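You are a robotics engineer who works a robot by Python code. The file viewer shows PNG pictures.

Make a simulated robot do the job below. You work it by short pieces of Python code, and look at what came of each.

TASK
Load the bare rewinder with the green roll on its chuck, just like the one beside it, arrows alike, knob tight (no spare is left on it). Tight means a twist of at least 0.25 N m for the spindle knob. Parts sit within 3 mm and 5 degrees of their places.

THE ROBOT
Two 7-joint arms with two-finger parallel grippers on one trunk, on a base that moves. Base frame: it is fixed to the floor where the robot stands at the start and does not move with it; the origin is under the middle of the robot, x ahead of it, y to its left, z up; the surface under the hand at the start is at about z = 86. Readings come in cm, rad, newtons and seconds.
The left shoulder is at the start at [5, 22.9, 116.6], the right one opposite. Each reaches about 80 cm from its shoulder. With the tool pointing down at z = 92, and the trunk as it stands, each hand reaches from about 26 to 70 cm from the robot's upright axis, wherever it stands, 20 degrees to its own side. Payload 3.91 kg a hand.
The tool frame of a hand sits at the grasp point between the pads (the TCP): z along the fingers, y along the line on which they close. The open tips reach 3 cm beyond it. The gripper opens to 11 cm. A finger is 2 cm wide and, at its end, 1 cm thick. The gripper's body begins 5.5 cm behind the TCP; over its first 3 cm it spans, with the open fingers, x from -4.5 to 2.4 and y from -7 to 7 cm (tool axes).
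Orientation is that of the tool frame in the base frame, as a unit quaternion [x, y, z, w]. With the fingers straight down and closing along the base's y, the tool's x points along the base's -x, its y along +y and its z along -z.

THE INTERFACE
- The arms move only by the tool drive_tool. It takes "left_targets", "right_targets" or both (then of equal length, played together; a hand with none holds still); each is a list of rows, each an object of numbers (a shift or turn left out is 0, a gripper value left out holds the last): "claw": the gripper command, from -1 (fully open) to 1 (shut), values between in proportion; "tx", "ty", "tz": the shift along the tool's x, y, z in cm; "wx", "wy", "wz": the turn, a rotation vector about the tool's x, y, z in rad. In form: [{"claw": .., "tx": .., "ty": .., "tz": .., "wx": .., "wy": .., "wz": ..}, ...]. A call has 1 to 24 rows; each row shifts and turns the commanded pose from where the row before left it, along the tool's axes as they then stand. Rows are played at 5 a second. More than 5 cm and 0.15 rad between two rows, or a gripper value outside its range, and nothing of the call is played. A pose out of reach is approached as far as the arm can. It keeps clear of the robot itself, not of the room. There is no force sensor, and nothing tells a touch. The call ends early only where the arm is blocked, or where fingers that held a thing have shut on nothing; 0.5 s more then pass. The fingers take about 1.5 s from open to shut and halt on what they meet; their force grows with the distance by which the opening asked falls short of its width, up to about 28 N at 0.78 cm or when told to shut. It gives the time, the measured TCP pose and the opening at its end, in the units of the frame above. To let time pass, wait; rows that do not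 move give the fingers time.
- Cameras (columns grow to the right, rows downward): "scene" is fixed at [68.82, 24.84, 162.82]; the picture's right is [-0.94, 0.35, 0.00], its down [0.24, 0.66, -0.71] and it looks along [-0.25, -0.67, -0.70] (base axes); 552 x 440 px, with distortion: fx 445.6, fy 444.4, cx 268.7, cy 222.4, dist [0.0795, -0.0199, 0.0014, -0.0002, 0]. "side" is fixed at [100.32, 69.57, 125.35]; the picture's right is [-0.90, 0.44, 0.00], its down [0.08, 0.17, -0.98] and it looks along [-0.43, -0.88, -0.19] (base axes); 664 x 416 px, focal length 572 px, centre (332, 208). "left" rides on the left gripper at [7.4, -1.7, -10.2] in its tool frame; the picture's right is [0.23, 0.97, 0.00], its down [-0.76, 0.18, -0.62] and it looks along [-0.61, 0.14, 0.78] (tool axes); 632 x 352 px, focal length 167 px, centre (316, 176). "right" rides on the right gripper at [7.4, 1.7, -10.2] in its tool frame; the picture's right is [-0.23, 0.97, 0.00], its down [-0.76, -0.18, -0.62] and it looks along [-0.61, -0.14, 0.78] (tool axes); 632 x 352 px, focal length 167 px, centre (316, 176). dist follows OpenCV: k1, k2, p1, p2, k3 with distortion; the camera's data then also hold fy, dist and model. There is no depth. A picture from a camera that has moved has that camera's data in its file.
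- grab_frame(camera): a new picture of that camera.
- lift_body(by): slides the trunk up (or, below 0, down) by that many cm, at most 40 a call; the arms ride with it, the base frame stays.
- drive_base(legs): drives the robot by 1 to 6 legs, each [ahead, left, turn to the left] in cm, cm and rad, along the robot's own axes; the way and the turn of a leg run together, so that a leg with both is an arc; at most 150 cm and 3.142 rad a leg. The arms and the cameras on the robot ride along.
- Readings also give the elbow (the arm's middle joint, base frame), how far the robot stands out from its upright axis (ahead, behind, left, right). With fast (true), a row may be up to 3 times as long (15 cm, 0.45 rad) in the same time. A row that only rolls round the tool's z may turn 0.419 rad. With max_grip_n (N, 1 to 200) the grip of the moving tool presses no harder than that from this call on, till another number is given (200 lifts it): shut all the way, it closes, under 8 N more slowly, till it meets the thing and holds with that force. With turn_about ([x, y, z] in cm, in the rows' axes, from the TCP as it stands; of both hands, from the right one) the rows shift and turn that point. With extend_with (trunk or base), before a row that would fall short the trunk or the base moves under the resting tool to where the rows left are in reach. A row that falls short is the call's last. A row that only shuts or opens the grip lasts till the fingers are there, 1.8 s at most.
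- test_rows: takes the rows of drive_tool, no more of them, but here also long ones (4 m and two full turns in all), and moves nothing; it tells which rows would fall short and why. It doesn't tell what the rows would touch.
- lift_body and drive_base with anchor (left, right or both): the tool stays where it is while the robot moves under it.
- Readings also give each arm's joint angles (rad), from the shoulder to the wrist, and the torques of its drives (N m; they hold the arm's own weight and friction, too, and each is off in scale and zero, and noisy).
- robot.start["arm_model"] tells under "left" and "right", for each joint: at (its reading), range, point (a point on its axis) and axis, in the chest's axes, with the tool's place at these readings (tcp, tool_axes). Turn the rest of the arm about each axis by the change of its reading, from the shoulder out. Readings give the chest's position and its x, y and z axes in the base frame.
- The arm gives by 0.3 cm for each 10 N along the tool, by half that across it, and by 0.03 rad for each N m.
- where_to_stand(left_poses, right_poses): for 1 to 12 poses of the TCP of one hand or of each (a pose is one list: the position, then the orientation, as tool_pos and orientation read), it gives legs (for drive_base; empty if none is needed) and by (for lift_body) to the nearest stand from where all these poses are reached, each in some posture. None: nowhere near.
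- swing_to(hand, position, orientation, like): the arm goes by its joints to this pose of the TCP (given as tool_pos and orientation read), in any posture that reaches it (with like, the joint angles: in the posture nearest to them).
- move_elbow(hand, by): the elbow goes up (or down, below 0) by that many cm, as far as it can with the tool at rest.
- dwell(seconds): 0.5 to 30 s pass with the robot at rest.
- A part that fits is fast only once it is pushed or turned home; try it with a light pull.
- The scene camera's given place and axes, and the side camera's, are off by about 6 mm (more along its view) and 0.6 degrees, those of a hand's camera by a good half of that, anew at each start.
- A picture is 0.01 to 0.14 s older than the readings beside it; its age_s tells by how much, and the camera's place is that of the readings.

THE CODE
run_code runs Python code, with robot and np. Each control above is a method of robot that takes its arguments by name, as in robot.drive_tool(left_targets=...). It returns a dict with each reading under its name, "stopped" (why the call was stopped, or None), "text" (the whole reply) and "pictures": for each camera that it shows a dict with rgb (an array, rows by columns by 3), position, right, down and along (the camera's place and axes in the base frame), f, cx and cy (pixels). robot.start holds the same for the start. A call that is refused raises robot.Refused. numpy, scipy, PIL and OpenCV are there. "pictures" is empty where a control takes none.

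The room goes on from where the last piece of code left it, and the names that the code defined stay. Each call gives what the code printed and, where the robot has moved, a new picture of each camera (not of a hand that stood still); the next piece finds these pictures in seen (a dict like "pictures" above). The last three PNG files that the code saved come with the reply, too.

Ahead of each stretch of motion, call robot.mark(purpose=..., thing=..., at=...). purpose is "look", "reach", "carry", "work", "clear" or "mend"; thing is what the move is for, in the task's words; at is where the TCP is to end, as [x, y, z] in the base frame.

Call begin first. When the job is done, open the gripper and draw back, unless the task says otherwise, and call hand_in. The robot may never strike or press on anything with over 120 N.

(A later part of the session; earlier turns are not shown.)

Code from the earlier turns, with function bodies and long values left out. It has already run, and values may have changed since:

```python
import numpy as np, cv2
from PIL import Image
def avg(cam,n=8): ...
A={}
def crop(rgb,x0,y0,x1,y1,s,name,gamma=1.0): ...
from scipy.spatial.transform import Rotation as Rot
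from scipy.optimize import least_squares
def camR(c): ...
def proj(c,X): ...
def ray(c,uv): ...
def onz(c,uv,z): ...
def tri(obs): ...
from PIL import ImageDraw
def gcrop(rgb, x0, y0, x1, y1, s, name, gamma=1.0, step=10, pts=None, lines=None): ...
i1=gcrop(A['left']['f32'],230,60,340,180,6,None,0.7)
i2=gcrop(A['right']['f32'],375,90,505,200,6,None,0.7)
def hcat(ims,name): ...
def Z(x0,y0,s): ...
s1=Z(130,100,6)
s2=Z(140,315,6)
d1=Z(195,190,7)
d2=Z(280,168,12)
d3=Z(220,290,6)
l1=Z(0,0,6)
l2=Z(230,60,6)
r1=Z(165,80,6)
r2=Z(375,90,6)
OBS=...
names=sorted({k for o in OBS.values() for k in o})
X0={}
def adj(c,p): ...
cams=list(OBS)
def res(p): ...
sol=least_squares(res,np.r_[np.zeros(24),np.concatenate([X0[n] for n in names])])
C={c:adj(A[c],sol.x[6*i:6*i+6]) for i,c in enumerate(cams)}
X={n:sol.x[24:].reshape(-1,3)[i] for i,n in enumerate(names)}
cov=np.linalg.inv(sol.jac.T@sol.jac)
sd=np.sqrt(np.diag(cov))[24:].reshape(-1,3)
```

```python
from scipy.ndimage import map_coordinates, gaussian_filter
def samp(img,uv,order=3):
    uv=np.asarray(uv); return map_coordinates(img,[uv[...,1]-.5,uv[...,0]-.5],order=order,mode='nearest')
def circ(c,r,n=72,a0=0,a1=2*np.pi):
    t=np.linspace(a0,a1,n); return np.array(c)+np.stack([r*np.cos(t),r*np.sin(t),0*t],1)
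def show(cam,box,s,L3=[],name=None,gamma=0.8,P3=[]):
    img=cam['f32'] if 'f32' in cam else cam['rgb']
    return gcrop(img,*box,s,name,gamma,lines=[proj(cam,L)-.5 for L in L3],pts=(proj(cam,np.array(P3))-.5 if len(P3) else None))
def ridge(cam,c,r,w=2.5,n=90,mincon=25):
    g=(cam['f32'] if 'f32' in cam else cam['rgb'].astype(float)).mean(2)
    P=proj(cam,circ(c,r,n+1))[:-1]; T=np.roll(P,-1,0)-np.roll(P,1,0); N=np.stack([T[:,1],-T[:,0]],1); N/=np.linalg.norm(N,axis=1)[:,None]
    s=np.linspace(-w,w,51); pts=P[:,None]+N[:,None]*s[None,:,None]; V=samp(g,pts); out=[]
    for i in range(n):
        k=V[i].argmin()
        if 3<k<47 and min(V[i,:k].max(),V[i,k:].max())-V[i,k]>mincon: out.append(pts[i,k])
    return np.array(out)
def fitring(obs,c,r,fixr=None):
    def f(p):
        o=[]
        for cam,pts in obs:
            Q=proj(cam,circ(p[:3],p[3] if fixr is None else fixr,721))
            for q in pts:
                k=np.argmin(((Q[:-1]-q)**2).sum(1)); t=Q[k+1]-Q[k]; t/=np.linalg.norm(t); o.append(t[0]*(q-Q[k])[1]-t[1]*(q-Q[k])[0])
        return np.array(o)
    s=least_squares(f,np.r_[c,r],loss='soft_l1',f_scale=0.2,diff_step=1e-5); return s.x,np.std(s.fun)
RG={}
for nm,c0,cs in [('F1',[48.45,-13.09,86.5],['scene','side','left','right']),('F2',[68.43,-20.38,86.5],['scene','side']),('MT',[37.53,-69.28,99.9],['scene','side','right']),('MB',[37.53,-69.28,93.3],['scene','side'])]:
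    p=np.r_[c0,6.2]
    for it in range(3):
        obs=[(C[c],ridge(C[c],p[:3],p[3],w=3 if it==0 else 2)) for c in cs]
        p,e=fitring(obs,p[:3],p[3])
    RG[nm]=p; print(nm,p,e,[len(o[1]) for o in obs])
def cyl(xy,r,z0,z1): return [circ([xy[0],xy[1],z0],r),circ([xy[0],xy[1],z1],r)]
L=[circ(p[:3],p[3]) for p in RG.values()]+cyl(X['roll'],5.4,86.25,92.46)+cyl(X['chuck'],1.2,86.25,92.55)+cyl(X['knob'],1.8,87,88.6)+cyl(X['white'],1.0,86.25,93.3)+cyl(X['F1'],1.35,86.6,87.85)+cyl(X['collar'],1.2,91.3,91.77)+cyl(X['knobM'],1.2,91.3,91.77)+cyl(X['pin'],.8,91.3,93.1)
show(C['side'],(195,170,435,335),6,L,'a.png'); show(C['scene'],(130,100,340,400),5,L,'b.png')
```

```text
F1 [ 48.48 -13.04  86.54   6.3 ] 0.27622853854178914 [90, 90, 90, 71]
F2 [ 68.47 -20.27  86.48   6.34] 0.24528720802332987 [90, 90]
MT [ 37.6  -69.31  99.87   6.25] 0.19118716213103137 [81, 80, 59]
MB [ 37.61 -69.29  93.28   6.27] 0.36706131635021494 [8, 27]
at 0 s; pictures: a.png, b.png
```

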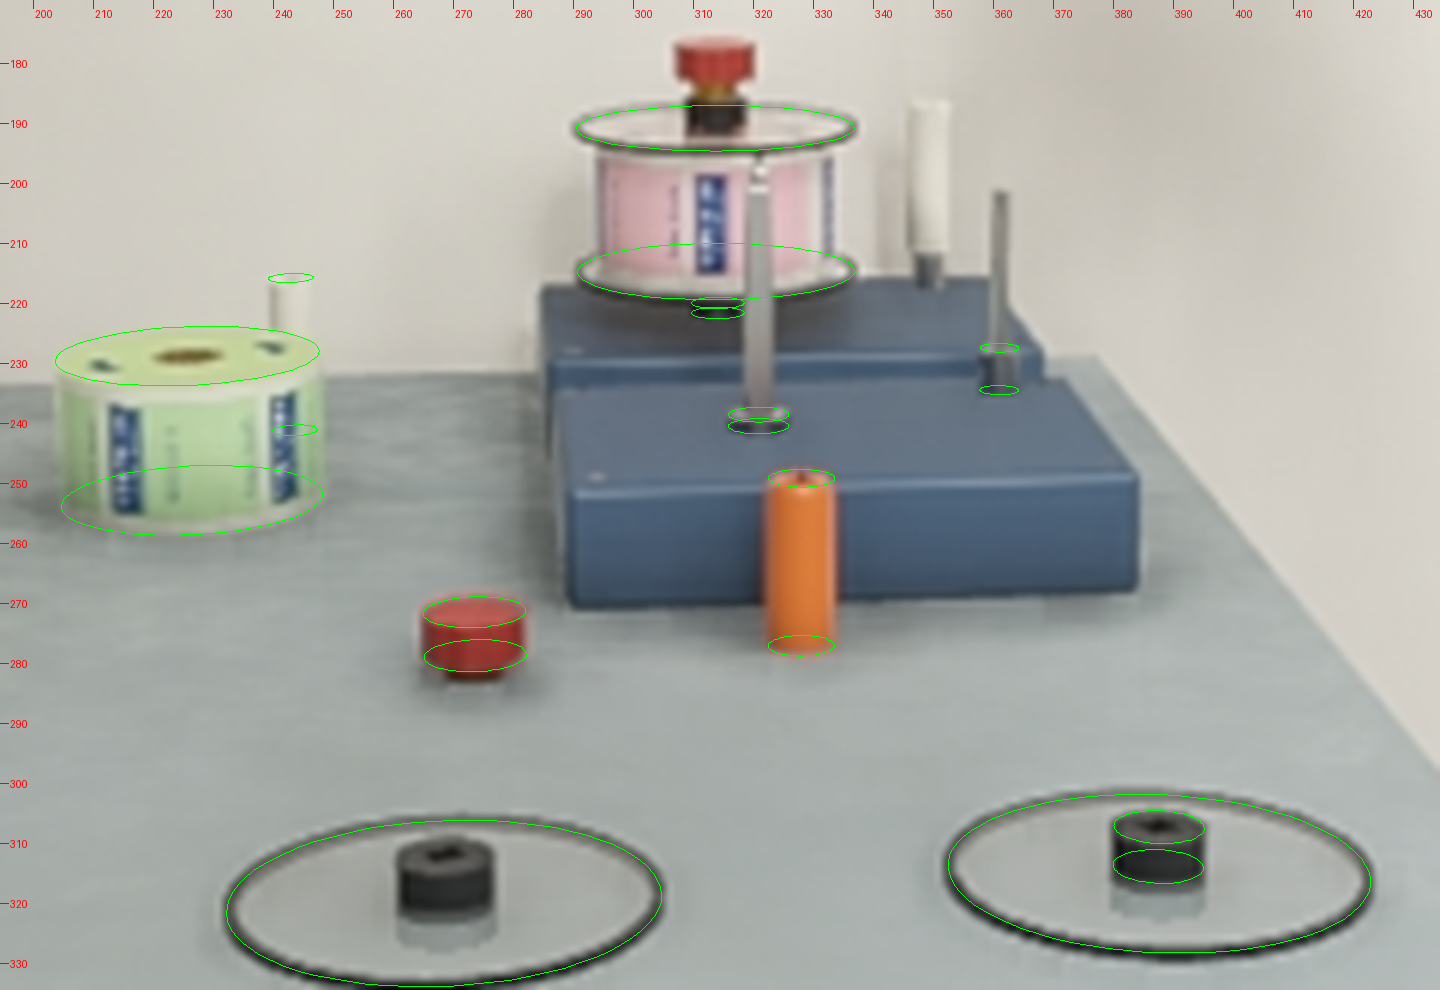

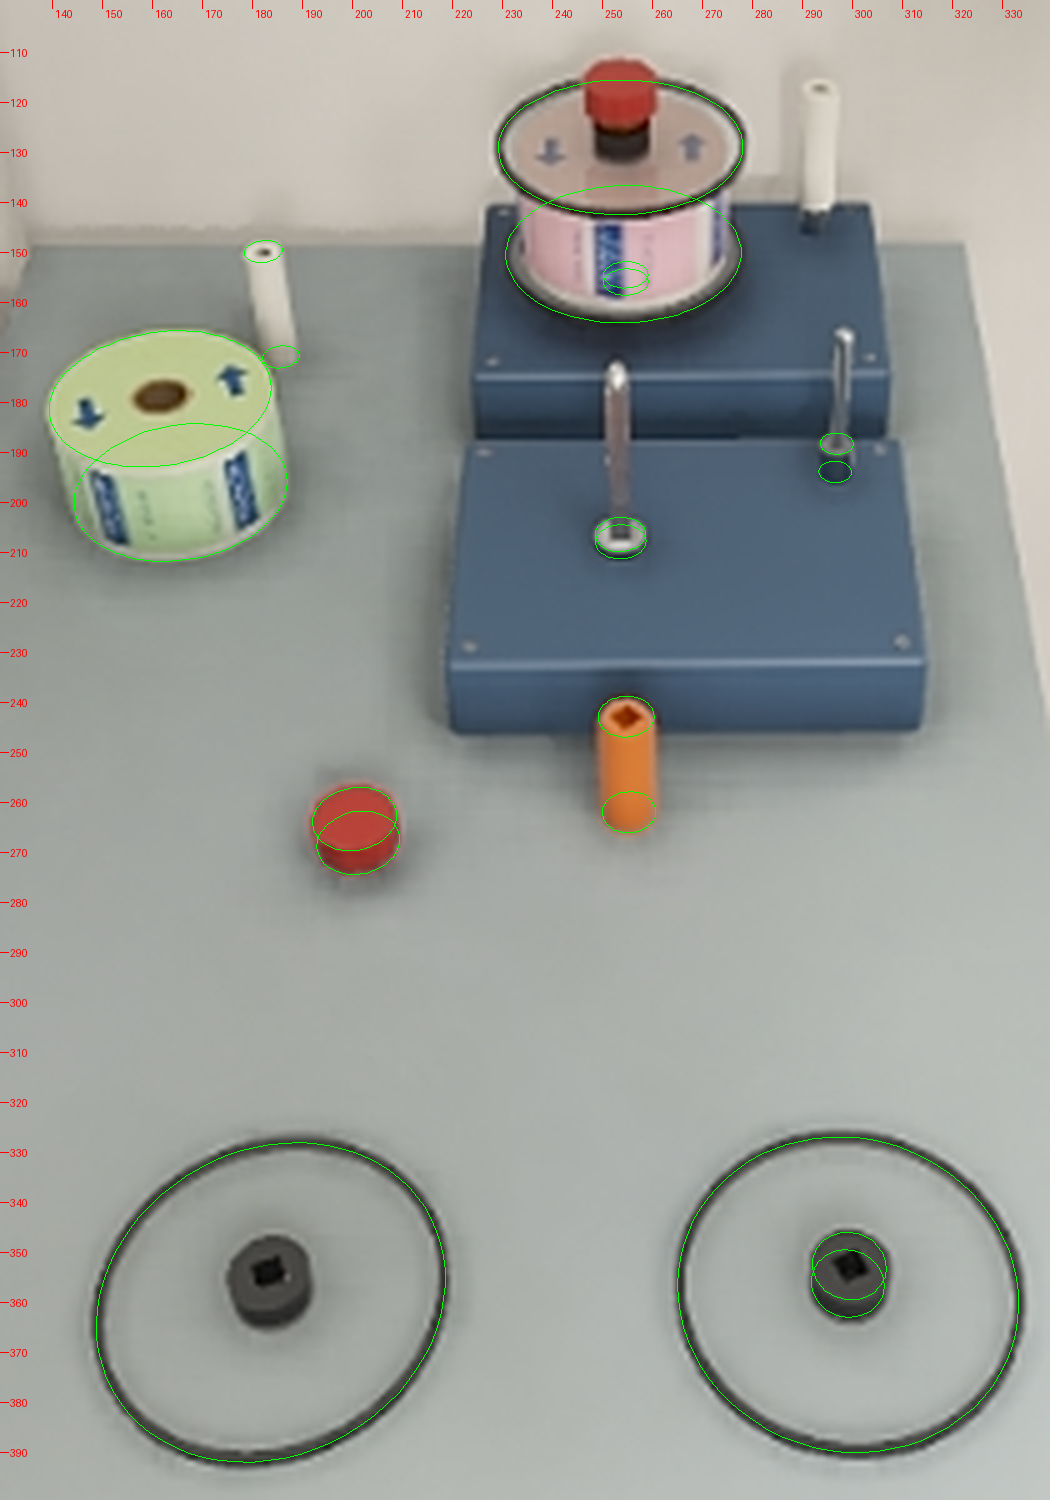

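```python
d=(X['C']-X['B'])+(X['D']-X['A'])+(X['C2']-X['B2']); th0=np.arctan2(d[1],d[0]); print('table yaw',np.degrees(th0), np.degrees(np.arctan2(*(X['B']+X['C']-X['B2']-X['C2'])[1::-1]))-90)
U=np.array([np.cos(th0),np.sin(th0),0]);V=np.array([-U[1],U[0],0]); Zv=np.array([0,0,1.])
def uv(p): return np.array([p@U,p@V,p[2]])
def xy(u,v,z): return u*U+v*V+z*Zv
for n in names: print(n,uv(X[n]))
for px,z in [((323,149),86.25),((371,428),86.25),((136,149),86.25),((37,433),86.25),((400,307),0),((470,307),0)]:
    print(px,uv(onz(C['scene'],px,z)))
for px,z in [((174,55),86.25),((273,58),2),((378,72),2),((260,20),0),((261,50),0)]:
    print('r',px,uv(onz(C['right'],px,z)))
def ortho(cam,c,half,res=0.02,gamma=0.7,norm=False):
    # top view on plane z=c[2]; picture right = base +x, up = base +y
    t=np.arange(-half,half+1e-9,res); gx,gy=np.meshgrid(t,-t)
    Pn=np.stack([gx+c[0],gy+c[1],0*gx+c[2]],-1).reshape(-1,3); q=proj(cam,Pn)
    img=cam['f32'] if 'f32' in cam else cam['rgb'].astype(float)
    o=np.stack([samp(img[...,k],q) for k in range(3)],-1).reshape(len(t),len(t),3)
    return Image.fromarray((255*(np.clip(o,0,255)/255)**gamma).astype(np.uint8))
hcat([ortho(C['scene'],X['F1'],2,.01,.5),ortho(C['scene'],X['F2'],2,.01,.5),ortho(C['scene'],X['chuck'],2,.01),ortho(C['left'],X['chuck'],2,.01)],'a.png')
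hcat([ortho(C['scene'],X['roll'],7,.025),ortho(C['left'],X['roll'],7,.025),ortho(C['scene'],np.r_[RG['MT'][:2],99.6],7,.025)],'b.png')
hcat([gcrop(A['side']['f32'],370,0,664,416,2.5,None),gcrop(A['scene']['f32'],310,0,552,440,2.5,None)],'c.png')
```

```text
table yaw -19.73980131530938 -19.58636867804455
A [ 46.   -38.37  91.3 ]
B [ 45.99 -24.89  91.3 ]
B2 [ 46.05 -45.76  91.29]
C [ 65.52 -24.89  91.3 ]
C2 [ 65.58 -45.65  91.29]
D [ 65.56 -38.47  91.32]
F1 [50.02  4.04 87.88]
F2 [71.29  3.93 87.79]
chuck [ 58.36 -19.24  92.58]
collar [ 58.77 -31.75  91.77]
knob [ 70.18 -17.02  88.6 ]
knobM [ 58.72 -52.53 103.67]
pin [ 48.32 -36.69  99.69]
roll [ 81.73 -41.48  92.46]
tip [ 58.62 -31.67 101.96]
white [ 77.94 -52.67  93.3 ]
whiteM [ 48.38 -57.43 100.13]
(323, 149) [ 38.97 -62.91  86.25]
(371, 428) [39.08 16.55 86.25]
(136, 149) [ 93.77 -63.4   86.25]
(37, 433) [93.35 16.24 86.25]
(400, 307) [ -2.   -67.08   0.  ]
(470, 307) [-31.79 -67.1    0.  ]
r (174, 55) [ 39.1  -63.16  86.25]
r (273, 58) [ 44.08 -57.95   2.  ]
r (378, 72) [43.83 11.81  2.  ]
r (260, 20) [ 26.71 -65.08   0.  ]
r (261, 50) [ 40.9  -65.77   0.  ]
at 0 s; pictures: a.png, b.png, c.png
```

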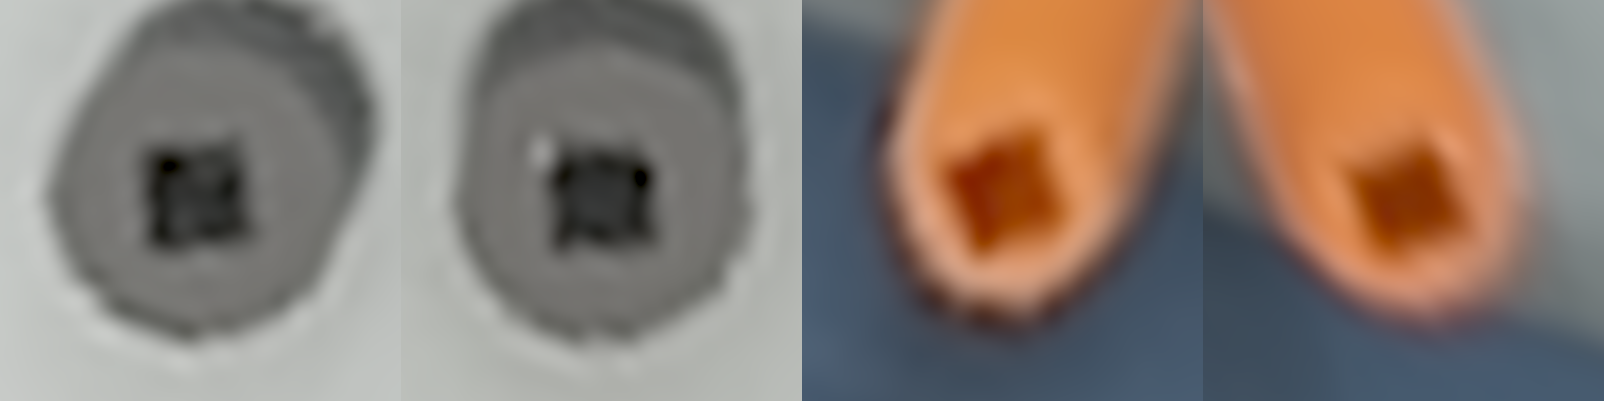

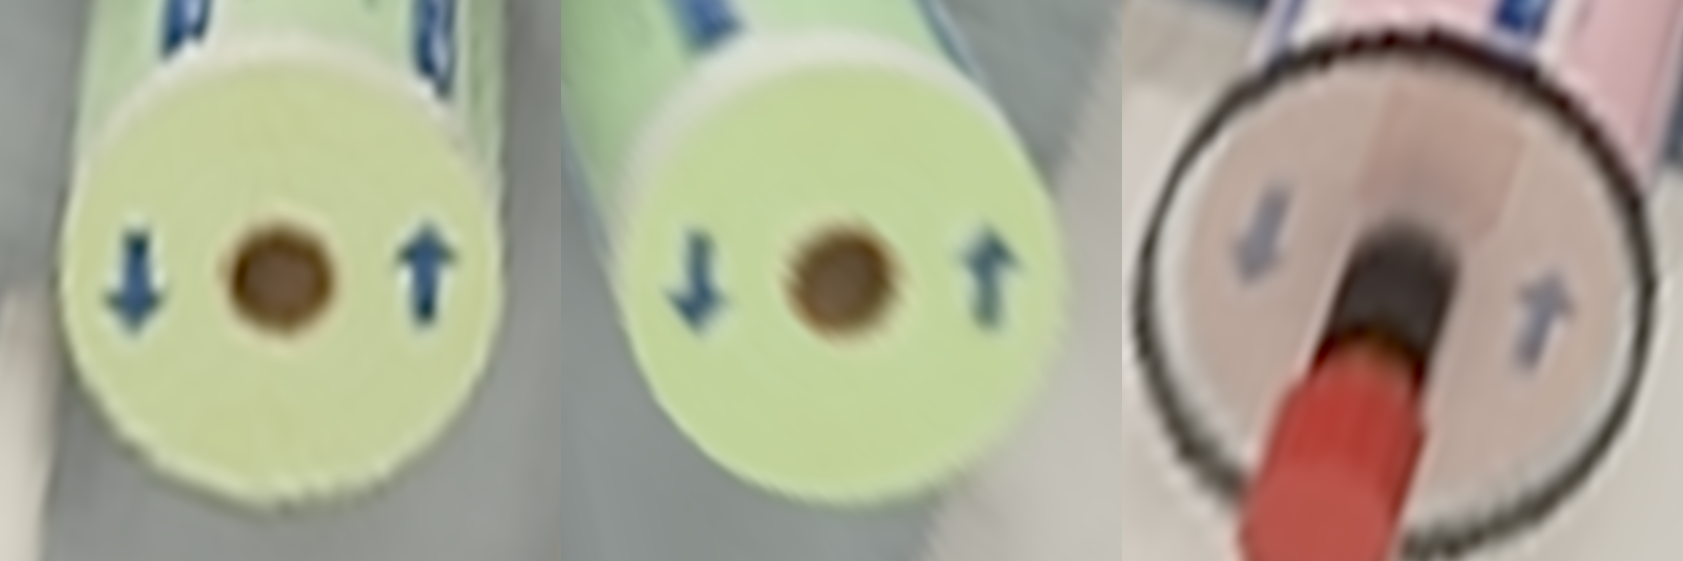

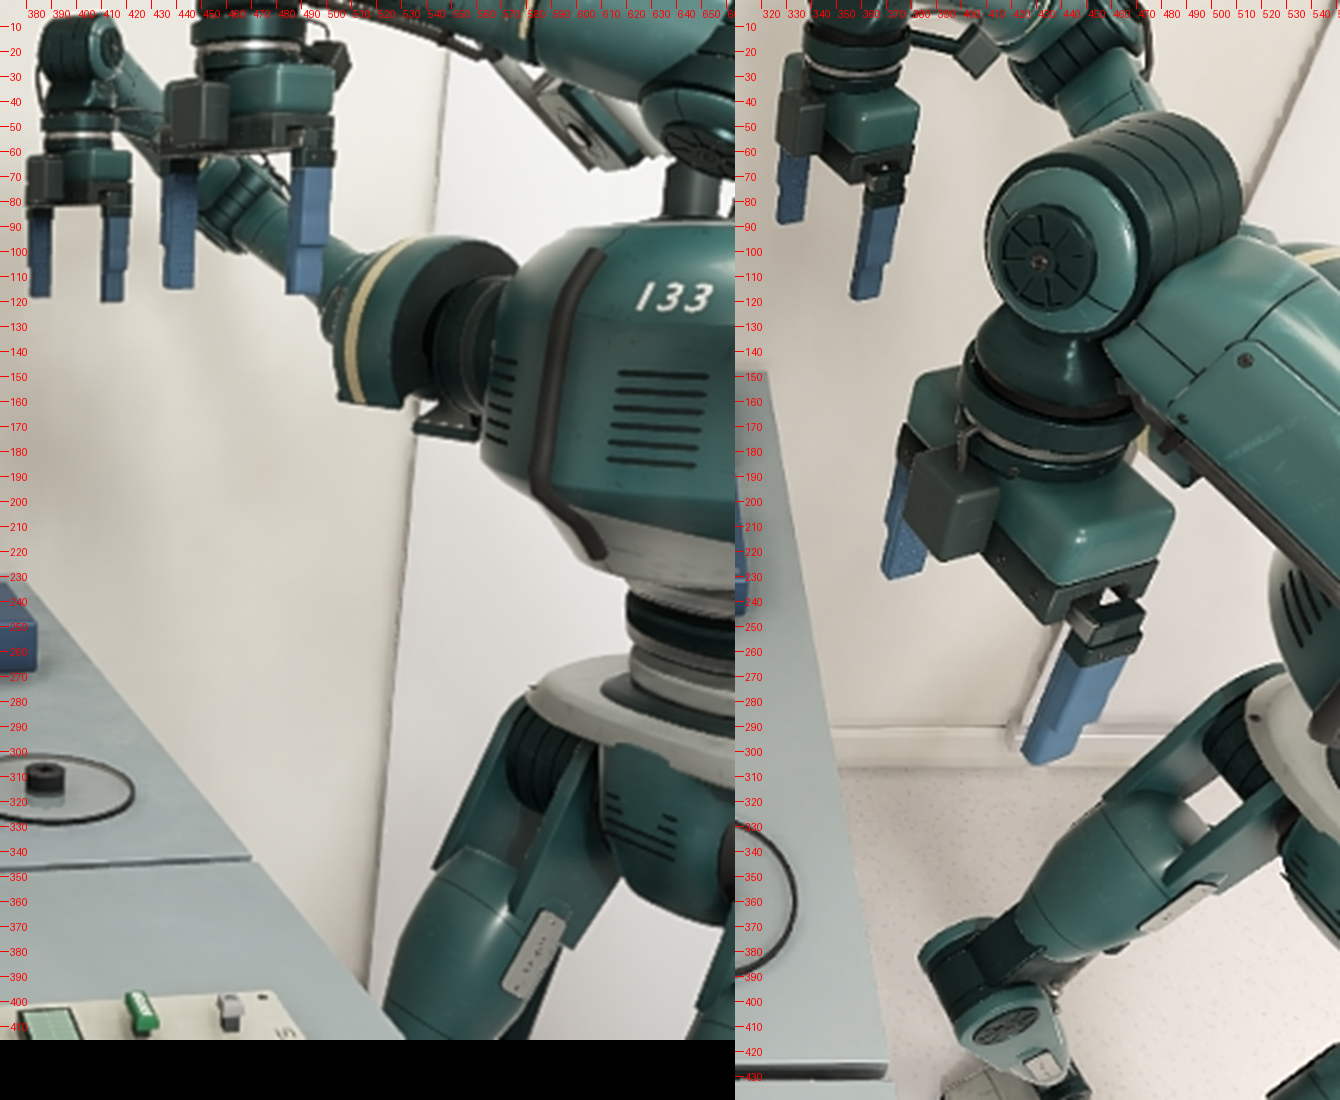

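```python
np.set_printoptions(precision=2,suppress=True,linewidth=220)
def prof(cam,c,z0,z1,half,res=0.05,n=30):
    # profile across a vertical axis as seen from cam; abscissa = distance of the ray from the axis
    d=np.r_[c[:2]-cam['position'][:2],0]; D=np.linalg.norm(d); d/=D; s=np.cross(d,Zv)
    t=np.arange(-half,half+1e-9,res); img=cam['f32'] if 'f32' in cam else cam['rgb'].astype(float)
    a=np.arcsin(t/D); base=np.r_[c[:2],0]+np.outer(t*np.cos(a),s)-np.outer(t*np.sin(a),d)
    o=np.mean([np.stack([samp(img[...,k],proj(cam,base+z*Zv),1) for k in range(3)],-1) for z in np.linspace(z0,z1,n)],0)
    return t,o
def plot(curves,name,W=1200,H=260):
    im=Image.new('RGB',(W,H*len(curves)),'white'); d=ImageDraw.Draw(im)
    for i,(t,o,lab,st) in enumerate(curves):
        fx=lambda x:(x-t[0])/(t[-1]-t[0])*(W-1); lo,hi=o.min(),o.max(); fy=lambda y:i*H+H-15-(y-lo)/(hi-lo)*(H-25)
        for g in np.arange(np.ceil(t[0]/st)*st,t[-1],st): d.line([(fx(g),i*H),(fx(g),i*H+H-12)],fill=(220,220,220)); d.text((fx(g)-8,i*H+H-12),'%.1f'%g,fill=0)
        o2=o if o.ndim==2 else o[:,None]
        for k in range(o2.shape[1]): d.line([(fx(a),fy(b)) for a,b in zip(t,o2[:,k])],fill=['red','green','blue','black'][k])
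        d.text((5,i*H),lab,fill=0)
    im.save(name)
plot([(*prof(C['side'],X['roll'],87,90.5,6.5),'side',.5),(*prof(C['scene'],X['roll'],87,92,6.5),'scene',.5),(*prof(C['left'],X['roll'],87,92,6.5),'left',.5),(*prof(C['right'],X['roll'],87,92,6.5),'right',.5)],'a.png')
plot([(*prof(C['side'],X['collar'],93.2,95.5,1.2,.02),'side',.1),(*prof(C['scene'],X['collar'],93.5,97,1.2,.02),'scene',.1),(*prof(C['left'],X['collar'],93.5,97,1.2,.02),'left',.1),(*prof(C['right'],X['collar'],95,99,1.2,.02),'right',.1)],'b.png')
for c in C: print(c,np.degrees(np.arctan2(*(C[c]['position']-X['collar'])[1::-1])))
hcat([ortho(C['scene'],X['collar'],2,.01),ortho(C['left'],X['collar'],2,.01),gcrop(A['left']['f32'],0,25,35,55,14,None)],'c.png')
```

```text
scene 72.150902388385
side 65.03075384920534
left 102.85575401291429
right 158.85516437790164
at 0 s; pictures: a.png, b.png, c.png
```

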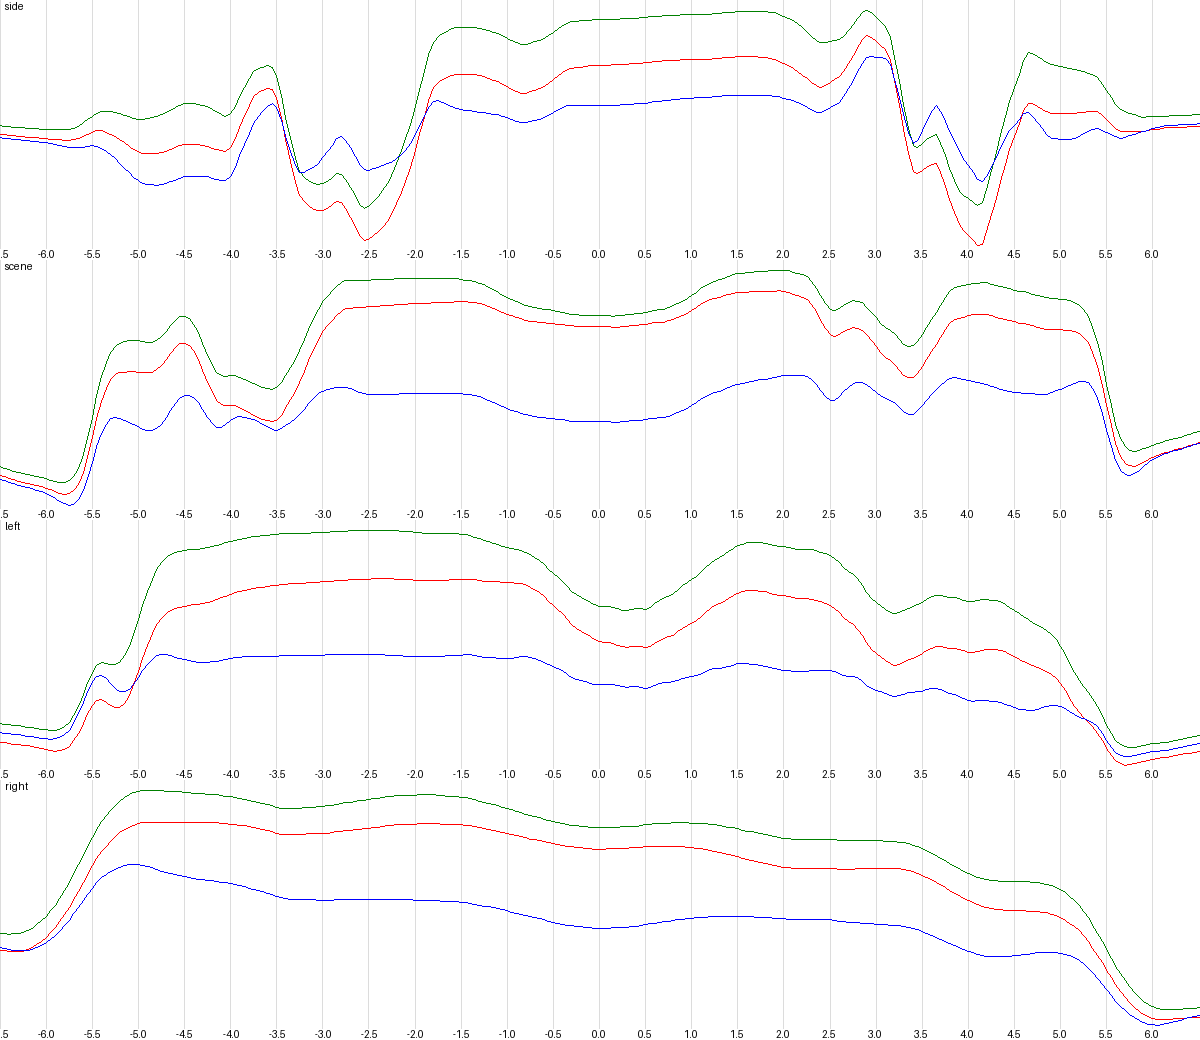

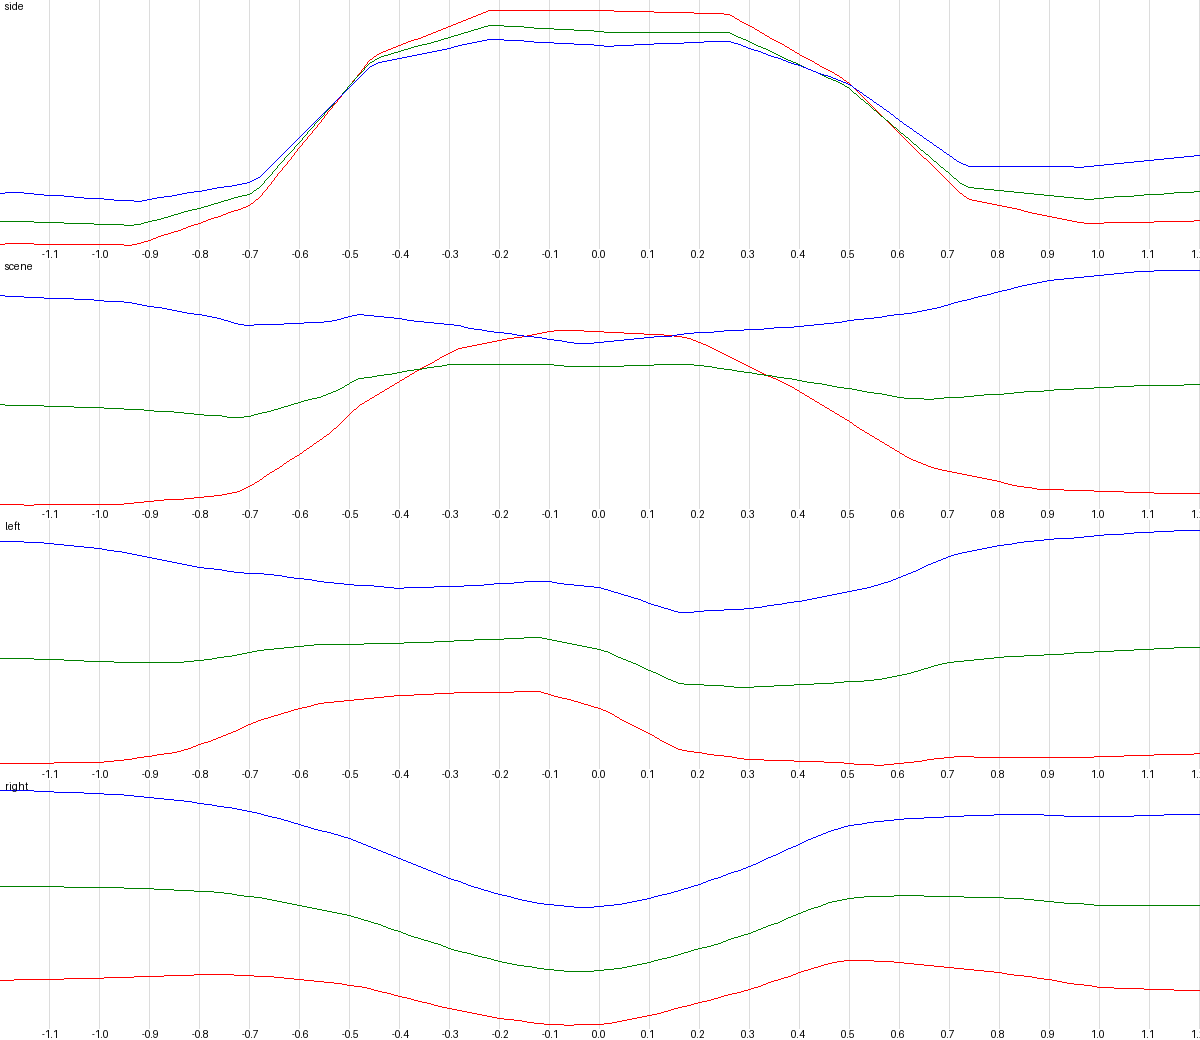

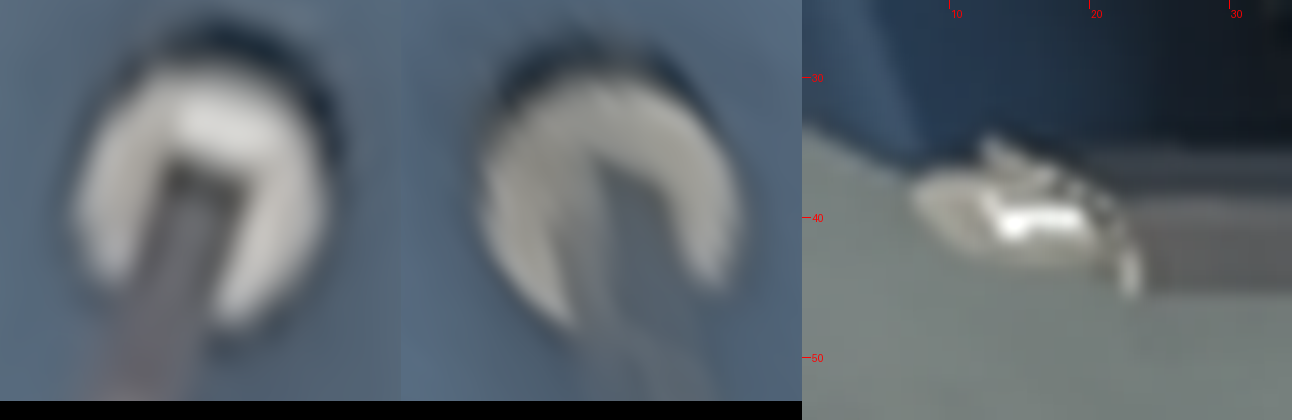

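```python
def onv(c,px,v):
    d=ray(c,px); return uv(c['position']+d*(v-c['position']@V)/(d@V))
for px,v in [((580,275),-6),((562,305),-8),((543,345),-10),((524,400),-12)]: print(onv(C['side'],px,v))
print(uv(tri([(C['side'],(581,381)),(C['scene'],(488,364))])[0]), uv(tri([(C['side'],(584,275)),(C['scene'],(518,287))])[0]))
AM=robot.start['arm_model']
def fk(hand,q):
    m=AM[hand]; R=np.eye(3); t=np.zeros(3); pts=[];axs=[]
    for i in range(7):
        p=np.array(m['point'][i]); a=np.array(m['axis'][i]); a/=np.linalg.norm(a)
        pts.append(R@p+t); axs.append(R@a)
        Ri=Rot.from_rotvec(a*(q[i]-m['at'][i])).as_matrix(); t=R@(p-Ri@p)+t; R=R@Ri
    return R@np.array(m['tcp'])+t, R@np.array(m['tool_axes']).T, np.array(pts), np.array(axs)
def ik(hand,p,R,q0,chest,hd=0.0,elz=None):
    Rc=Rot.from_euler('z',hd).as_matrix(); pl=Rc.T@(np.array(p)-chest); Rl=Rc.T@R; rg=np.array(AM[hand]['range']); q0=np.clip(q0,rg[:,0]+1e-3,rg[:,1]-1e-3)
    def f(q):
        a,b,pts,_=fk(hand,q); o=np.r_[a-pl,20*Rot.from_matrix(b@Rl.T).as_rotvec(),0.05*(q-q0)]
        return o if elz is None else np.r_[o,0.02*(pts[3,2]+chest[2]-elz)]
    s=least_squares(f,q0,bounds=(rg[:,0],rg[:,1])); pts=fk(hand,s.x)[2]
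    return s.x,np.linalg.norm(s.fun[:6]),Rc@pts[3]+chest
def Rz(d): return Rot.from_euler('z',d,degrees=True).as_matrix()
R0=np.diag([-1.,1,-1])
def Rdown(yaw,tilt=0): return Rz(yaw)@Rot.from_euler('y',-tilt,degrees=True).as_matrix()@R0
def Rhor(yaw,yup):
    z=Rz(yaw)[:,0]; y=Zv*yup; return np.stack([np.cross(y,z),y,z],1)
TH=np.degrees(th0)
ch=xy(11,-7,116.5); print('stand',ch)
qR=np.array(robot.start['right_joint angles']); qL=np.array(robot.start['left_joint angles'])
S=X['collar']
for nm,p,R in [('F2',[68.45,-20.3,89.8],Rdown(0)),('HO',xy(58,-8,105),Rdown(0)),('chuck',[48.4,-37.8,93],Rdown(20)),('chuckS',[44.6,-49.7,110],Rdown(-20)),('roll',[61.1,-65.4,90.5],Rdown(-33)),('rollS',[43,-48.5,107.5],Rdown(-53)),('white',[55.6,-75.9,93.5],Rdown(-45,15)),('pin',[33.1,-50.85,108],Rdown(-80,15)),('pin2',[33.1,-50.85,100],Rdown(-80,15)),('F1',[48.45,-13.1,89.8],Rdown(3)),('knob',[60.3,-39.7,90],Rdown(0))]:
    q,e,el=ik('right',p,R,qR,ch); print(nm,q,round(e,2),uv(el))
for nm,p,R in [('HO',xy(58,-8,102)-7*Rz(TH-40)[:,0],Rhor(TH-40,-1)),('HO+',xy(58,-8,102)-7*Rz(TH-40)[:,0],Rhor(TH-40,1)),('pl',np.r_[S[:2],93.2]-7*Rz(TH-70)[:,0],Rhor(TH-70,1)),('pl-',np.r_[S[:2],93.2]-7*Rz(TH-70)[:,0],Rhor(TH-70,-1))]:
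    q,e,el=ik('left',p,R,qL,ch); print(nm,q,round(e,2),uv(el))
hcat([gcrop(A['right']['f32'],150,0,450,110,5,None)],'a.png')
```

```text
[ 8.13 -6.   89.42]
[10.34 -8.   82.29]
[ 12.78 -10.    72.54]
[ 15.18 -12.    58.6 ]
[ 5.6  -5.63 66.05] [  4.3  -11.    87.69]
stand [  7.99 -10.3  116.5 ]
F2 [-1.15  2.57  0.82  1.63  1.9  -0.74  0.84] 11.97 [ 52.29 -33.15 126.15]
HO [-0.82  2.57  0.84  1.84  2.13 -1.2   0.93] 0.0 [ 48.07 -34.64 133.76]
chuck [-0.86  2.34  0.48  2.01  1.85 -0.92  0.5 ] 0.0 [ 47.7  -41.08 129.71]
chuckS [-0.12  2.03  0.24  1.94  2.03 -1.49  0.78] 0.0 [ 36.2  -51.53 130.42]
roll [ 1.09  0.85 -0.69  0.74  0.98 -1.66  0.3 ] 0.0 [ 49.58 -41.3  107.95]
rollS [-0.07  2.02  0.14  2.05  2.   -1.42  1.42] 0.0 [ 35.53 -52.01 130.17]
white [ 0.82  1.12 -0.47  0.99  0.98 -1.49  0.44] 0.0 [ 43.74 -48.83 108.12]
pin [ 0.54  2.18 -0.38  2.43  1.85 -1.44  1.96] 0.0 [ 25.38 -53.64 132.13]
pin2 [ 0.45  2.05 -0.58  2.49  1.54 -1.31  2.12] 0.0 [ 28.85 -54.64 129.3 ]
F1 [-1.15  2.57  0.92  2.09  1.67 -0.81  1.33] 8.68 [ 52.25 -33.05 126.32]
knob [-1.13  2.56  0.54  1.45  2.15 -0.92  0.47] 0.0 [ 52.12 -33.7  126.29]
HO [ 0.23  0.11 -0.72  2.08 -2.55  0.62 -1.83] 0.0 [15.33 21.02 86.69]
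HO+ [ 1.79  0.33 -1.91  2.13 -2.86  0.71 -3.  ] 9.01 [ 32.78  33.97 122.46]
pl [ 1.59 -0.37 -2.05  1.18 -2.86 -0.08 -3.  ] 10.35 [ 38.94  13.75 116.11]
pl- [ 0.62 -0.25 -1.14  1.15 -1.26  0.44 -2.98] 0.0 [28.04 13.34 92.96]
at 0 s; pictures: a.png
```

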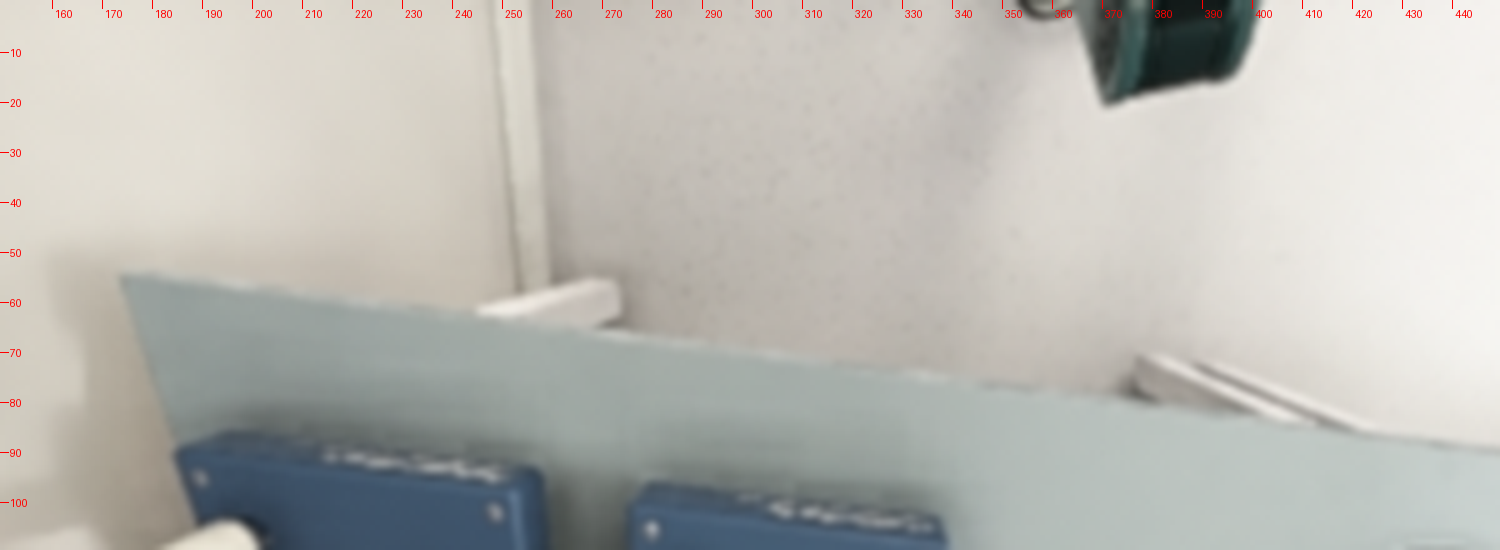

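```python
ch=xy(15,-4,116.5); print(ch)
rng=np.random.default_rng(0)
def fam(hand,p,R,elz,n=40):
    rg=np.array(AM[hand]['range']); out=[]
    for i in range(n):
        q=rng.uniform(rg[:,0],rg[:,1])
        for k in range(3): q,e,el=ik(hand,p,R,q,ch,elz=elz)
        if e<.1 and not any(np.abs(q-o[0]).max()<.4 for o in out): out.append((q,uv(el)))
    for o in out: print('   ',*o)
HO=xy(66,0,102.5)
for yup in (1,-1):
    print('wait',yup); fam('left',HO-16*Rz(-72)[:,0],Rhor(-72,yup),118)
    print('HO',yup); fam('left',HO-7*Rz(-72)[:,0],Rhor(-72,yup),118)
    print('pl',yup); fam('left',np.r_[S[:2],93.2]-7*Rz(TH-70)[:,0],Rhor(TH-70,yup),113)
q=np.array([1.7,.4,-1.5,1.2,1.5,-1.5,0])
for nm,p,R in [('F2h',[68.45,-20.3,98],Rdown(-15)),('F2',[68.45,-20.3,89.8],Rdown(-15)),('HO',HO+3.3*Zv,Rdown(20)),('chuck',[48.4,-37.8,93],Rdown(25)),('chuckS',[44.6,-49.7,110],Rdown(-20)),('roll',[61.1,-65.4,90.5],Rdown(-20)),('rollS',[43,-48.5,107.5],Rdown(-40)),('white',[55.6,-75.9,93.5],Rdown(-45,0)),('pin',[33.1,-50.85,108],Rdown(-20,0)),('pin2',[33.1,-50.85,100],Rdown(-20,0)),('F1',[48.45,-13.1,89.8],Rdown(3)),('knob',[60.3,-39.7,90],Rdown(0))]:
    q,e,el=ik('right',p,R,q,ch,elz=124); print(nm,q,round(e,2),uv(el))
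```

```text
[ 12.77  -8.83 116.5 ]
wait 1
    [ 1.69  0.78 -2.2   1.99  1.37  0.53 -1.54] [ 26.93  46.43 118.  ]
    [ 0.22 -0.4   0.18  1.99  1.1  -1.62 -2.61] [23.64 10.91 88.94]
    [ 0.85  0.85 -1.17  1.99  2.52 -0.21 -3.  ] [ 20.5   45.68 102.59]
    [ 1.69  0.78 -2.2   1.99 -1.77 -0.53  1.6 ] [ 26.93  46.43 118.  ]
    [ 0.94  0.87 -1.29  1.99  2.86 -0.18  2.97] [ 21.07  46.33 104.31]
HO 1
    [ 1.66  0.48 -2.15  1.82  1.66  0.54 -1.69] [ 34.24  40.86 118.  ]
    [ 1.06  0.59 -1.39  1.82  2.86 -0.06  2.98] [ 28.93  41.89 103.67]
    [ 0.26 -0.4  -0.06  1.82 -2.13  1.34  0.52] [24.8  10.86 89.47]
    [ 1.66  0.48 -2.15  1.82 -1.48 -0.54  1.45] [ 34.23  40.86 118.  ]
    [ 0.26 -0.4  -0.06  1.82  1.01 -1.34 -2.62] [24.8  10.86 89.47]
    [ 1.03  0.59 -1.36  1.82  2.55 -0.07 -3.  ] [ 28.73  41.71 103.11]
pl 1
    [ 0.29 -0.4  -0.88  1.25 -1.82  0.64  0.29] [25.24  9.62 90.11]
    [ 0.71 -0.22 -1.4   1.25  2.09 -0.19 -3.  ] [33.38 17.8  94.03]
    [ 1.42 -0.4  -2.26  1.25 -1.32 -0.65  1.42] [ 42.34  15.76 110.94]
    [ 1.42 -0.4  -2.26  1.25  1.82  0.65 -1.72] [ 42.34  15.76 110.93]
    [ 0.82 -0.2  -1.53  1.25  2.86 -0.12  2.66] [35.49 18.91 96.2 ]
wait -1
    [ 1.69  0.78 -2.2   1.99  1.37  0.53  1.6 ] [ 26.92  46.44 117.99]
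    [ 0.22 -0.4   0.18  1.99  1.1  -1.62  0.53] [23.64 10.91 88.94]
    [ 1.69  0.78 -2.2   1.99 -1.77 -0.53 -1.54] [ 26.92  46.44 117.99]
    [ 0.85  0.85 -1.17  1.99 -0.62  0.21 -3.  ] [ 20.5   45.68 102.6 ]
    [ 0.94  0.87 -1.29  1.99  2.86 -0.18 -0.17] [ 21.07  46.33 104.31]
HO -1
    [ 1.66  0.48 -2.15  1.82  1.66  0.54  1.45] [ 34.23  40.86 118.  ]
    [ 1.04  0.59 -1.36  1.82 -0.59  0.07 -3.  ] [ 28.74  41.72 103.11]
    [ 1.66  0.48 -2.15  1.82 -1.48 -0.54 -1.69] [ 34.23  40.86 118.  ]
    [ 1.06  0.59 -1.39  1.82  2.86 -0.06 -0.16] [ 28.93  41.89 103.67]
    [ 0.26 -0.4  -0.06  1.82  1.01 -1.34  0.52] [24.8  10.86 89.47]
pl -1
    [ 1.42 -0.4  -2.26  1.25  1.82  0.65  1.42] [ 42.34  15.76 110.94]
    [ 1.42 -0.4  -2.26  1.25 -1.32 -0.65 -1.73] [ 42.34  15.76 110.94]
    [ 0.82 -0.2  -1.54  1.25  2.86 -0.12 -0.48] [35.49 18.91 96.2 ]
    [ 0.71 -0.22 -1.4   1.25 -1.05  0.19 -3.  ] [33.39 17.81 94.04]
F2h [ 1.84  0.33 -2.02  1.24  1.94 -1.32  1.07] 0.0 [ 57.61 -21.93 123.63]
F2 [ 1.85  0.19 -2.39  1.2   2.18 -1.02  0.98] 0.0 [ 57.13 -18.04 123.53]
HO [ 1.88  0.55 -1.74  1.56  1.83 -1.57  0.64] 0.0 [ 57.08 -28.71 124.43]
chuck [ 2.18  1.12 -2.45  2.19  1.6  -1.17  0.51] 0.0 [ 48.8  -45.26 123.63]
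chuckS [ 2.97  1.54 -2.55  2.07  1.81 -1.92  0.9 ] 0.01 [ 39.75 -52.33 118.2 ]
roll [ 1.94  1.01 -2.57  1.01  2.14 -1.14  0.12] 0.0 [ 51.93 -42.39 121.16]
rollS [ 1.7   1.61 -1.33  2.17  1.78 -1.88  1.29] 0.0 [ 38.42 -52.92 117.05]
white [ 1.94  1.12 -2.57  0.74  2.19 -1.27  0.23] 0.0 [ 49.94 -44.97 120.17]
pin [ 1.18  2.13 -0.88  2.37  1.97 -1.66  0.68] 0.0 [ 23.98 -53.94 123.44]
pin2 [ 1.11  2.14 -1.16  2.44  1.74 -1.39  0.69] 0.0 [ 24.15 -53.83 123.99]
F1 [ 1.83  0.3  -2.11  1.98  1.64 -1.06  1.54] 0.0 [ 57.62 -21.16 123.35]
knob [ 1.98  0.84 -2.41  1.67  1.83 -1.04  0.65] 0.0 [ 54.24 -37.76 123.81]
at 0 s; pictures: none, as the robot has not moved
```

```python
k,e=tri([(C['scene'],(387,388)),(C['right'],(384,17))]); print('knee front',k,uv(k),e)
print('left knee',onz(C['left'],(373,8),k[2]))
print('foot',onz(C['scene'],(395,436),5))
print('leg',[uv(onz(C['right'],p,0)) for p in [(377,77),(377,71),(383,70)]],[uv(onz(C['left'],p,0)) for p in [(308,67),(311,63)]])
poses=[('F2h',[68.45,-20.3,98],Rdown(-15)),('F2',[68.45,-20.3,89.8],Rdown(-15)),('HO',HO+3.3*Zv,Rdown(20)),('chuck',[48.4,-37.8,93],Rdown(25)),('chuckS',[44.6,-49.7,110],Rdown(-20)),('roll',[61.1,-65.4,90.5],Rdown(-20)),('rollS',[43,-48.5,107.5],Rdown(-40)),('white',[55.6,-75.9,93.5],Rdown(-45,0)),('pin',[33.1,-50.85,108],Rdown(-20,0)),('pin2',[33.1,-50.85,100],Rdown(-20,0)),('F1',[48.45,-13.1,89.8],Rdown(3)),('knob',[60.3,-39.7,90],Rdown(0))]
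for (u,v,z,hd) in [(17,-5,116.5,-.21),(17,-5,121.5,-.21)]:
    ch=xy(u,v,z); print('stand',u,v,z,hd,ch)
    q=np.array([1.3,.4,-1.5,1.2,1.5,-1.5,0])
    for nm,p,R in poses:
        q,e,el=ik('right',p,R,q,ch,hd); print('  ',nm,q,round(e,2),uv(el))
    q=np.array([1.66,0.48,-2.15,1.82,-1.48,-0.54,-1.69])
    for nm,p,R,dq in [('wait',HO-16*Rz(-72)[:,0],Rhor(-72,-1),0),('HO',HO-7*Rz(-72)[:,0],Rhor(-72,-1),0),('plh',np.r_[S[:2],104]-7*Rz(TH-70)[:,0],Rhor(TH-70,1),3.14),('pl',np.r_[S[:2],93.2]-7*Rz(TH-70)[:,0],Rhor(TH-70,1),0)]:
        q[6]+=dq; q,e,el=ik('left',p,R,q,ch,hd); print('  L',nm,q,round(e,2),uv(el))
print(robot.test_rows(right_targets=[dict(tx=-15,tz=10)]))
```

```text
knee front [ 19.98 -15.24  49.26] [23.95 -7.6  49.26] [array([3.3, 0.4]), array([-1.3,  2.9])]
left knee [19.73 13.97 49.26]
foot [  8.39 -16.17   5.  ]
leg [array([46.93, 12.8 ,  0.  ]), array([43.51, 11.59,  0.  ]), array([42.49, 15.43,  0.  ])] [array([47.06, 10.46,  0.  ]), array([44.04, 10.97,  0.  ])]
stand 17 -5 116.5 -0.21 [ 14.31 -10.45 116.5 ]
   F2h [ 1.52  0.02 -1.46  0.98  1.47 -1.64  1.  ] 0.0 [ 55.58 -21.56 115.22]
   F2 [ 1.39  0.01 -1.52  0.94  1.4  -1.5   0.98] 0.0 [ 55.06 -21.19 111.14]
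   HO [ 1.62  0.22 -1.38  1.37  1.58 -1.78  0.6 ] 0.0 [ 56.02 -27.65 118.52]
   chuck [ 1.38  0.92 -1.5   2.07  1.43 -1.56  0.51] 0.0 [ 48.08 -47.48 112.69]
   chuckS [ 1.69  1.22 -1.28  2.    1.78 -1.91  0.96] 0.0 [ 40.99 -53.59 118.55]
   roll [ 1.4   0.82 -1.48  0.89  1.5  -1.47  0.21] 0.0 [ 50.01 -45.1  112.78]
   rollS [ 1.68  1.27 -1.34  2.11  1.78 -1.84  1.36] 0.0 [ 39.69 -54.36 118.15]
   white [ 1.47  0.91 -1.51  0.66  1.55 -1.51  0.33] 0.0 [ 48.45 -47.32 114.47]
   pin [ 1.7   1.63 -1.26  2.35  1.88 -1.89  0.91] 0.0 [ 29.32 -57.78 117.14]
   pin2 [ 1.55  1.7  -1.44  2.42  1.65 -1.64  0.86] 0.0 [ 27.25 -58.   116.81]
   F1 [ 1.35  0.15 -1.61  1.82  1.34 -1.56  1.42] 0.0 [ 55.3  -25.55 109.71]
   knob [ 1.39  0.67 -1.54  1.53  1.43 -1.48  0.66] 0.0 [ 52.37 -41.05 111.97]
  L wait [ 1.8   1.16 -2.38  2.22 -1.76 -0.53 -1.68] 0.0 [ 28.67  47.8  118.18]
  L HO [ 1.72  0.82 -2.26  2.08 -1.35 -0.59 -1.93] 0.0 [ 37.89  42.85 118.56]
  L plh [ 1.69 -0.07 -2.08  1.75 -0.81 -0.67  0.96] 0.0 [ 49.84  18.65 119.15]
  L pl [ 1.44 -0.14 -2.23  1.54 -1.08 -0.74  1.07] 0.0 [ 49.46  16.69 111.28]
stand 17 -5 121.5 -0.21 [ 14.31 -10.45 121.5 ]
   F2h [ 1.44  0.02 -1.48  0.97  1.41 -1.56  0.99] 0.0 [ 55.33 -21.46 117.53]
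   F2 [ 1.31 -0.02 -1.54  0.86  1.35 -1.43  0.94] 0.0 [ 54.31 -20.34 113.58]
   HO [ 1.54  0.23 -1.43  1.4   1.52 -1.7   0.6 ] 0.0 [ 56.06 -28.11 120.95]
   chuck [ 1.3   0.9  -1.57  2.03  1.32 -1.46  0.5 ] 0.0 [ 48.   -47.18 115.95]
   chuckS [ 1.6   1.26 -1.35  2.06  1.7  -1.79  0.95] 0.0 [ 40.01 -54.22 122.26]
   roll [ 1.31  0.77 -1.49  0.82  1.51 -1.37  0.18] 0.0 [ 50.34 -44.04 115.64]
   rollS [ 1.54  1.3  -1.36  2.15  1.67 -1.73  1.34] 0.0 [ 38.95 -54.79 121.63]
   white [ 1.35  0.87 -1.46  0.59  1.54 -1.42  0.29] 0.0 [ 48.93 -46.35 117.04]
   pin [ 1.51  1.68 -1.28  2.4   1.75 -1.72  0.87] 0.0 [ 27.65 -57.97 122.17]
   pin2 [ 1.35  1.7  -1.47  2.42  1.5  -1.47  0.86] 0.0 [ 27.35 -57.99 122.11]
   F1 [ 1.22  0.15 -1.63  1.76  1.21 -1.53  1.37] 0.0 [ 54.1  -25.7  110.64]
   knob [ 1.28  0.64 -1.53  1.47  1.35 -1.42  0.63] 0.0 [ 52.02 -40.44 114.02]
  L wait [ 1.68  1.06 -2.43  2.12 -1.77 -0.68 -1.74] 0.0 [ 31.48  46.76 121.69]
  L HO [ 1.59  0.77 -2.28  1.99 -1.45 -0.68 -1.92] 0.0 [ 39.18  41.87 120.68]
  L plh [ 1.53 -0.07 -2.1   1.67 -0.94 -0.66  0.95] 0.0 [ 49.86  18.64 119.16]
  L pl [ 1.3  -0.15 -2.26  1.4  -1.22 -0.75  1.14] 0.0 [ 48.39  16.04 112.07]
{'stopped': None, 'text': 'every row is in reach', 'every row is in reach': '', 'pictures': {}}
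at 0 s; pictures: scene, side
```

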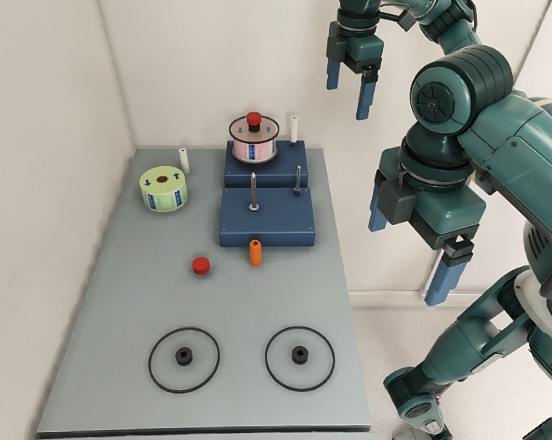

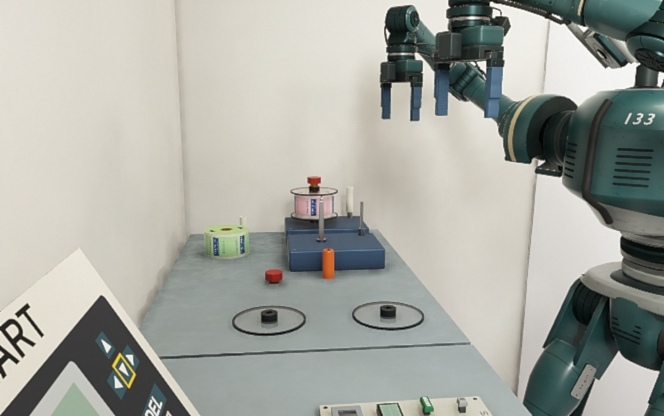

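```python
ST=dict(robot.start)
def upd(r,verbose=True):
    for k,v in r.items():
        if k!='pictures': ST[k]=v
    if verbose: print(r['text'])
    return r
robot.mark(purpose='reach',thing='lower flange',at=[68.45,-20.3,89.8])
r=upd(robot.drive_base(legs=[[15.8,-7.1,-0.21]]))
```

```text
t: 1.8
left_tool_pos: [54.8, -19.91, 124.84]
left_orientation: [0.102, 0.995, 0.0, 0.0]
left_opening: 11.0
left_joint angles: [2.117, 0.077, -1.422, 1.215, -1.1, 1.913, -1.878]
left_joint torques: [10.72, 3.8, 4.36, -3.21, 0.05, 0.15, -0.07]
left_elbow: [50.02, 7.73, 132.98]
right_tool_pos: [33.55, -55.68, 122.75]
right_orientation: [0.105, 0.995, 0.0, 0.0]
right_opening: 11.0
right_joint angles: [0.354, 1.96, 0.225, 1.881, 2.149, -1.977, 0.407]
right_joint torques: [2.97, 9.98, 4.26, -2.58, 0.16, -0.08, 0.11]
right_elbow: [6.69, -59.24, 128.9]
trunk travel left (down, up): [-38.6, 11.7]
robot x, y, heading: [14.61, -8.62, -0.207]
stands out: [46.1, 29.5, 29.7, 58.3]
chest position: [14.72, -8.67, 116.65]
chest axes: [[0.9786, -0.2056, -0.0005], [0.2056, 0.9786, 0.0003], [0.0005, -0.0004, 1.0]]
at 2 s; pictures: scene, right, left, side
```

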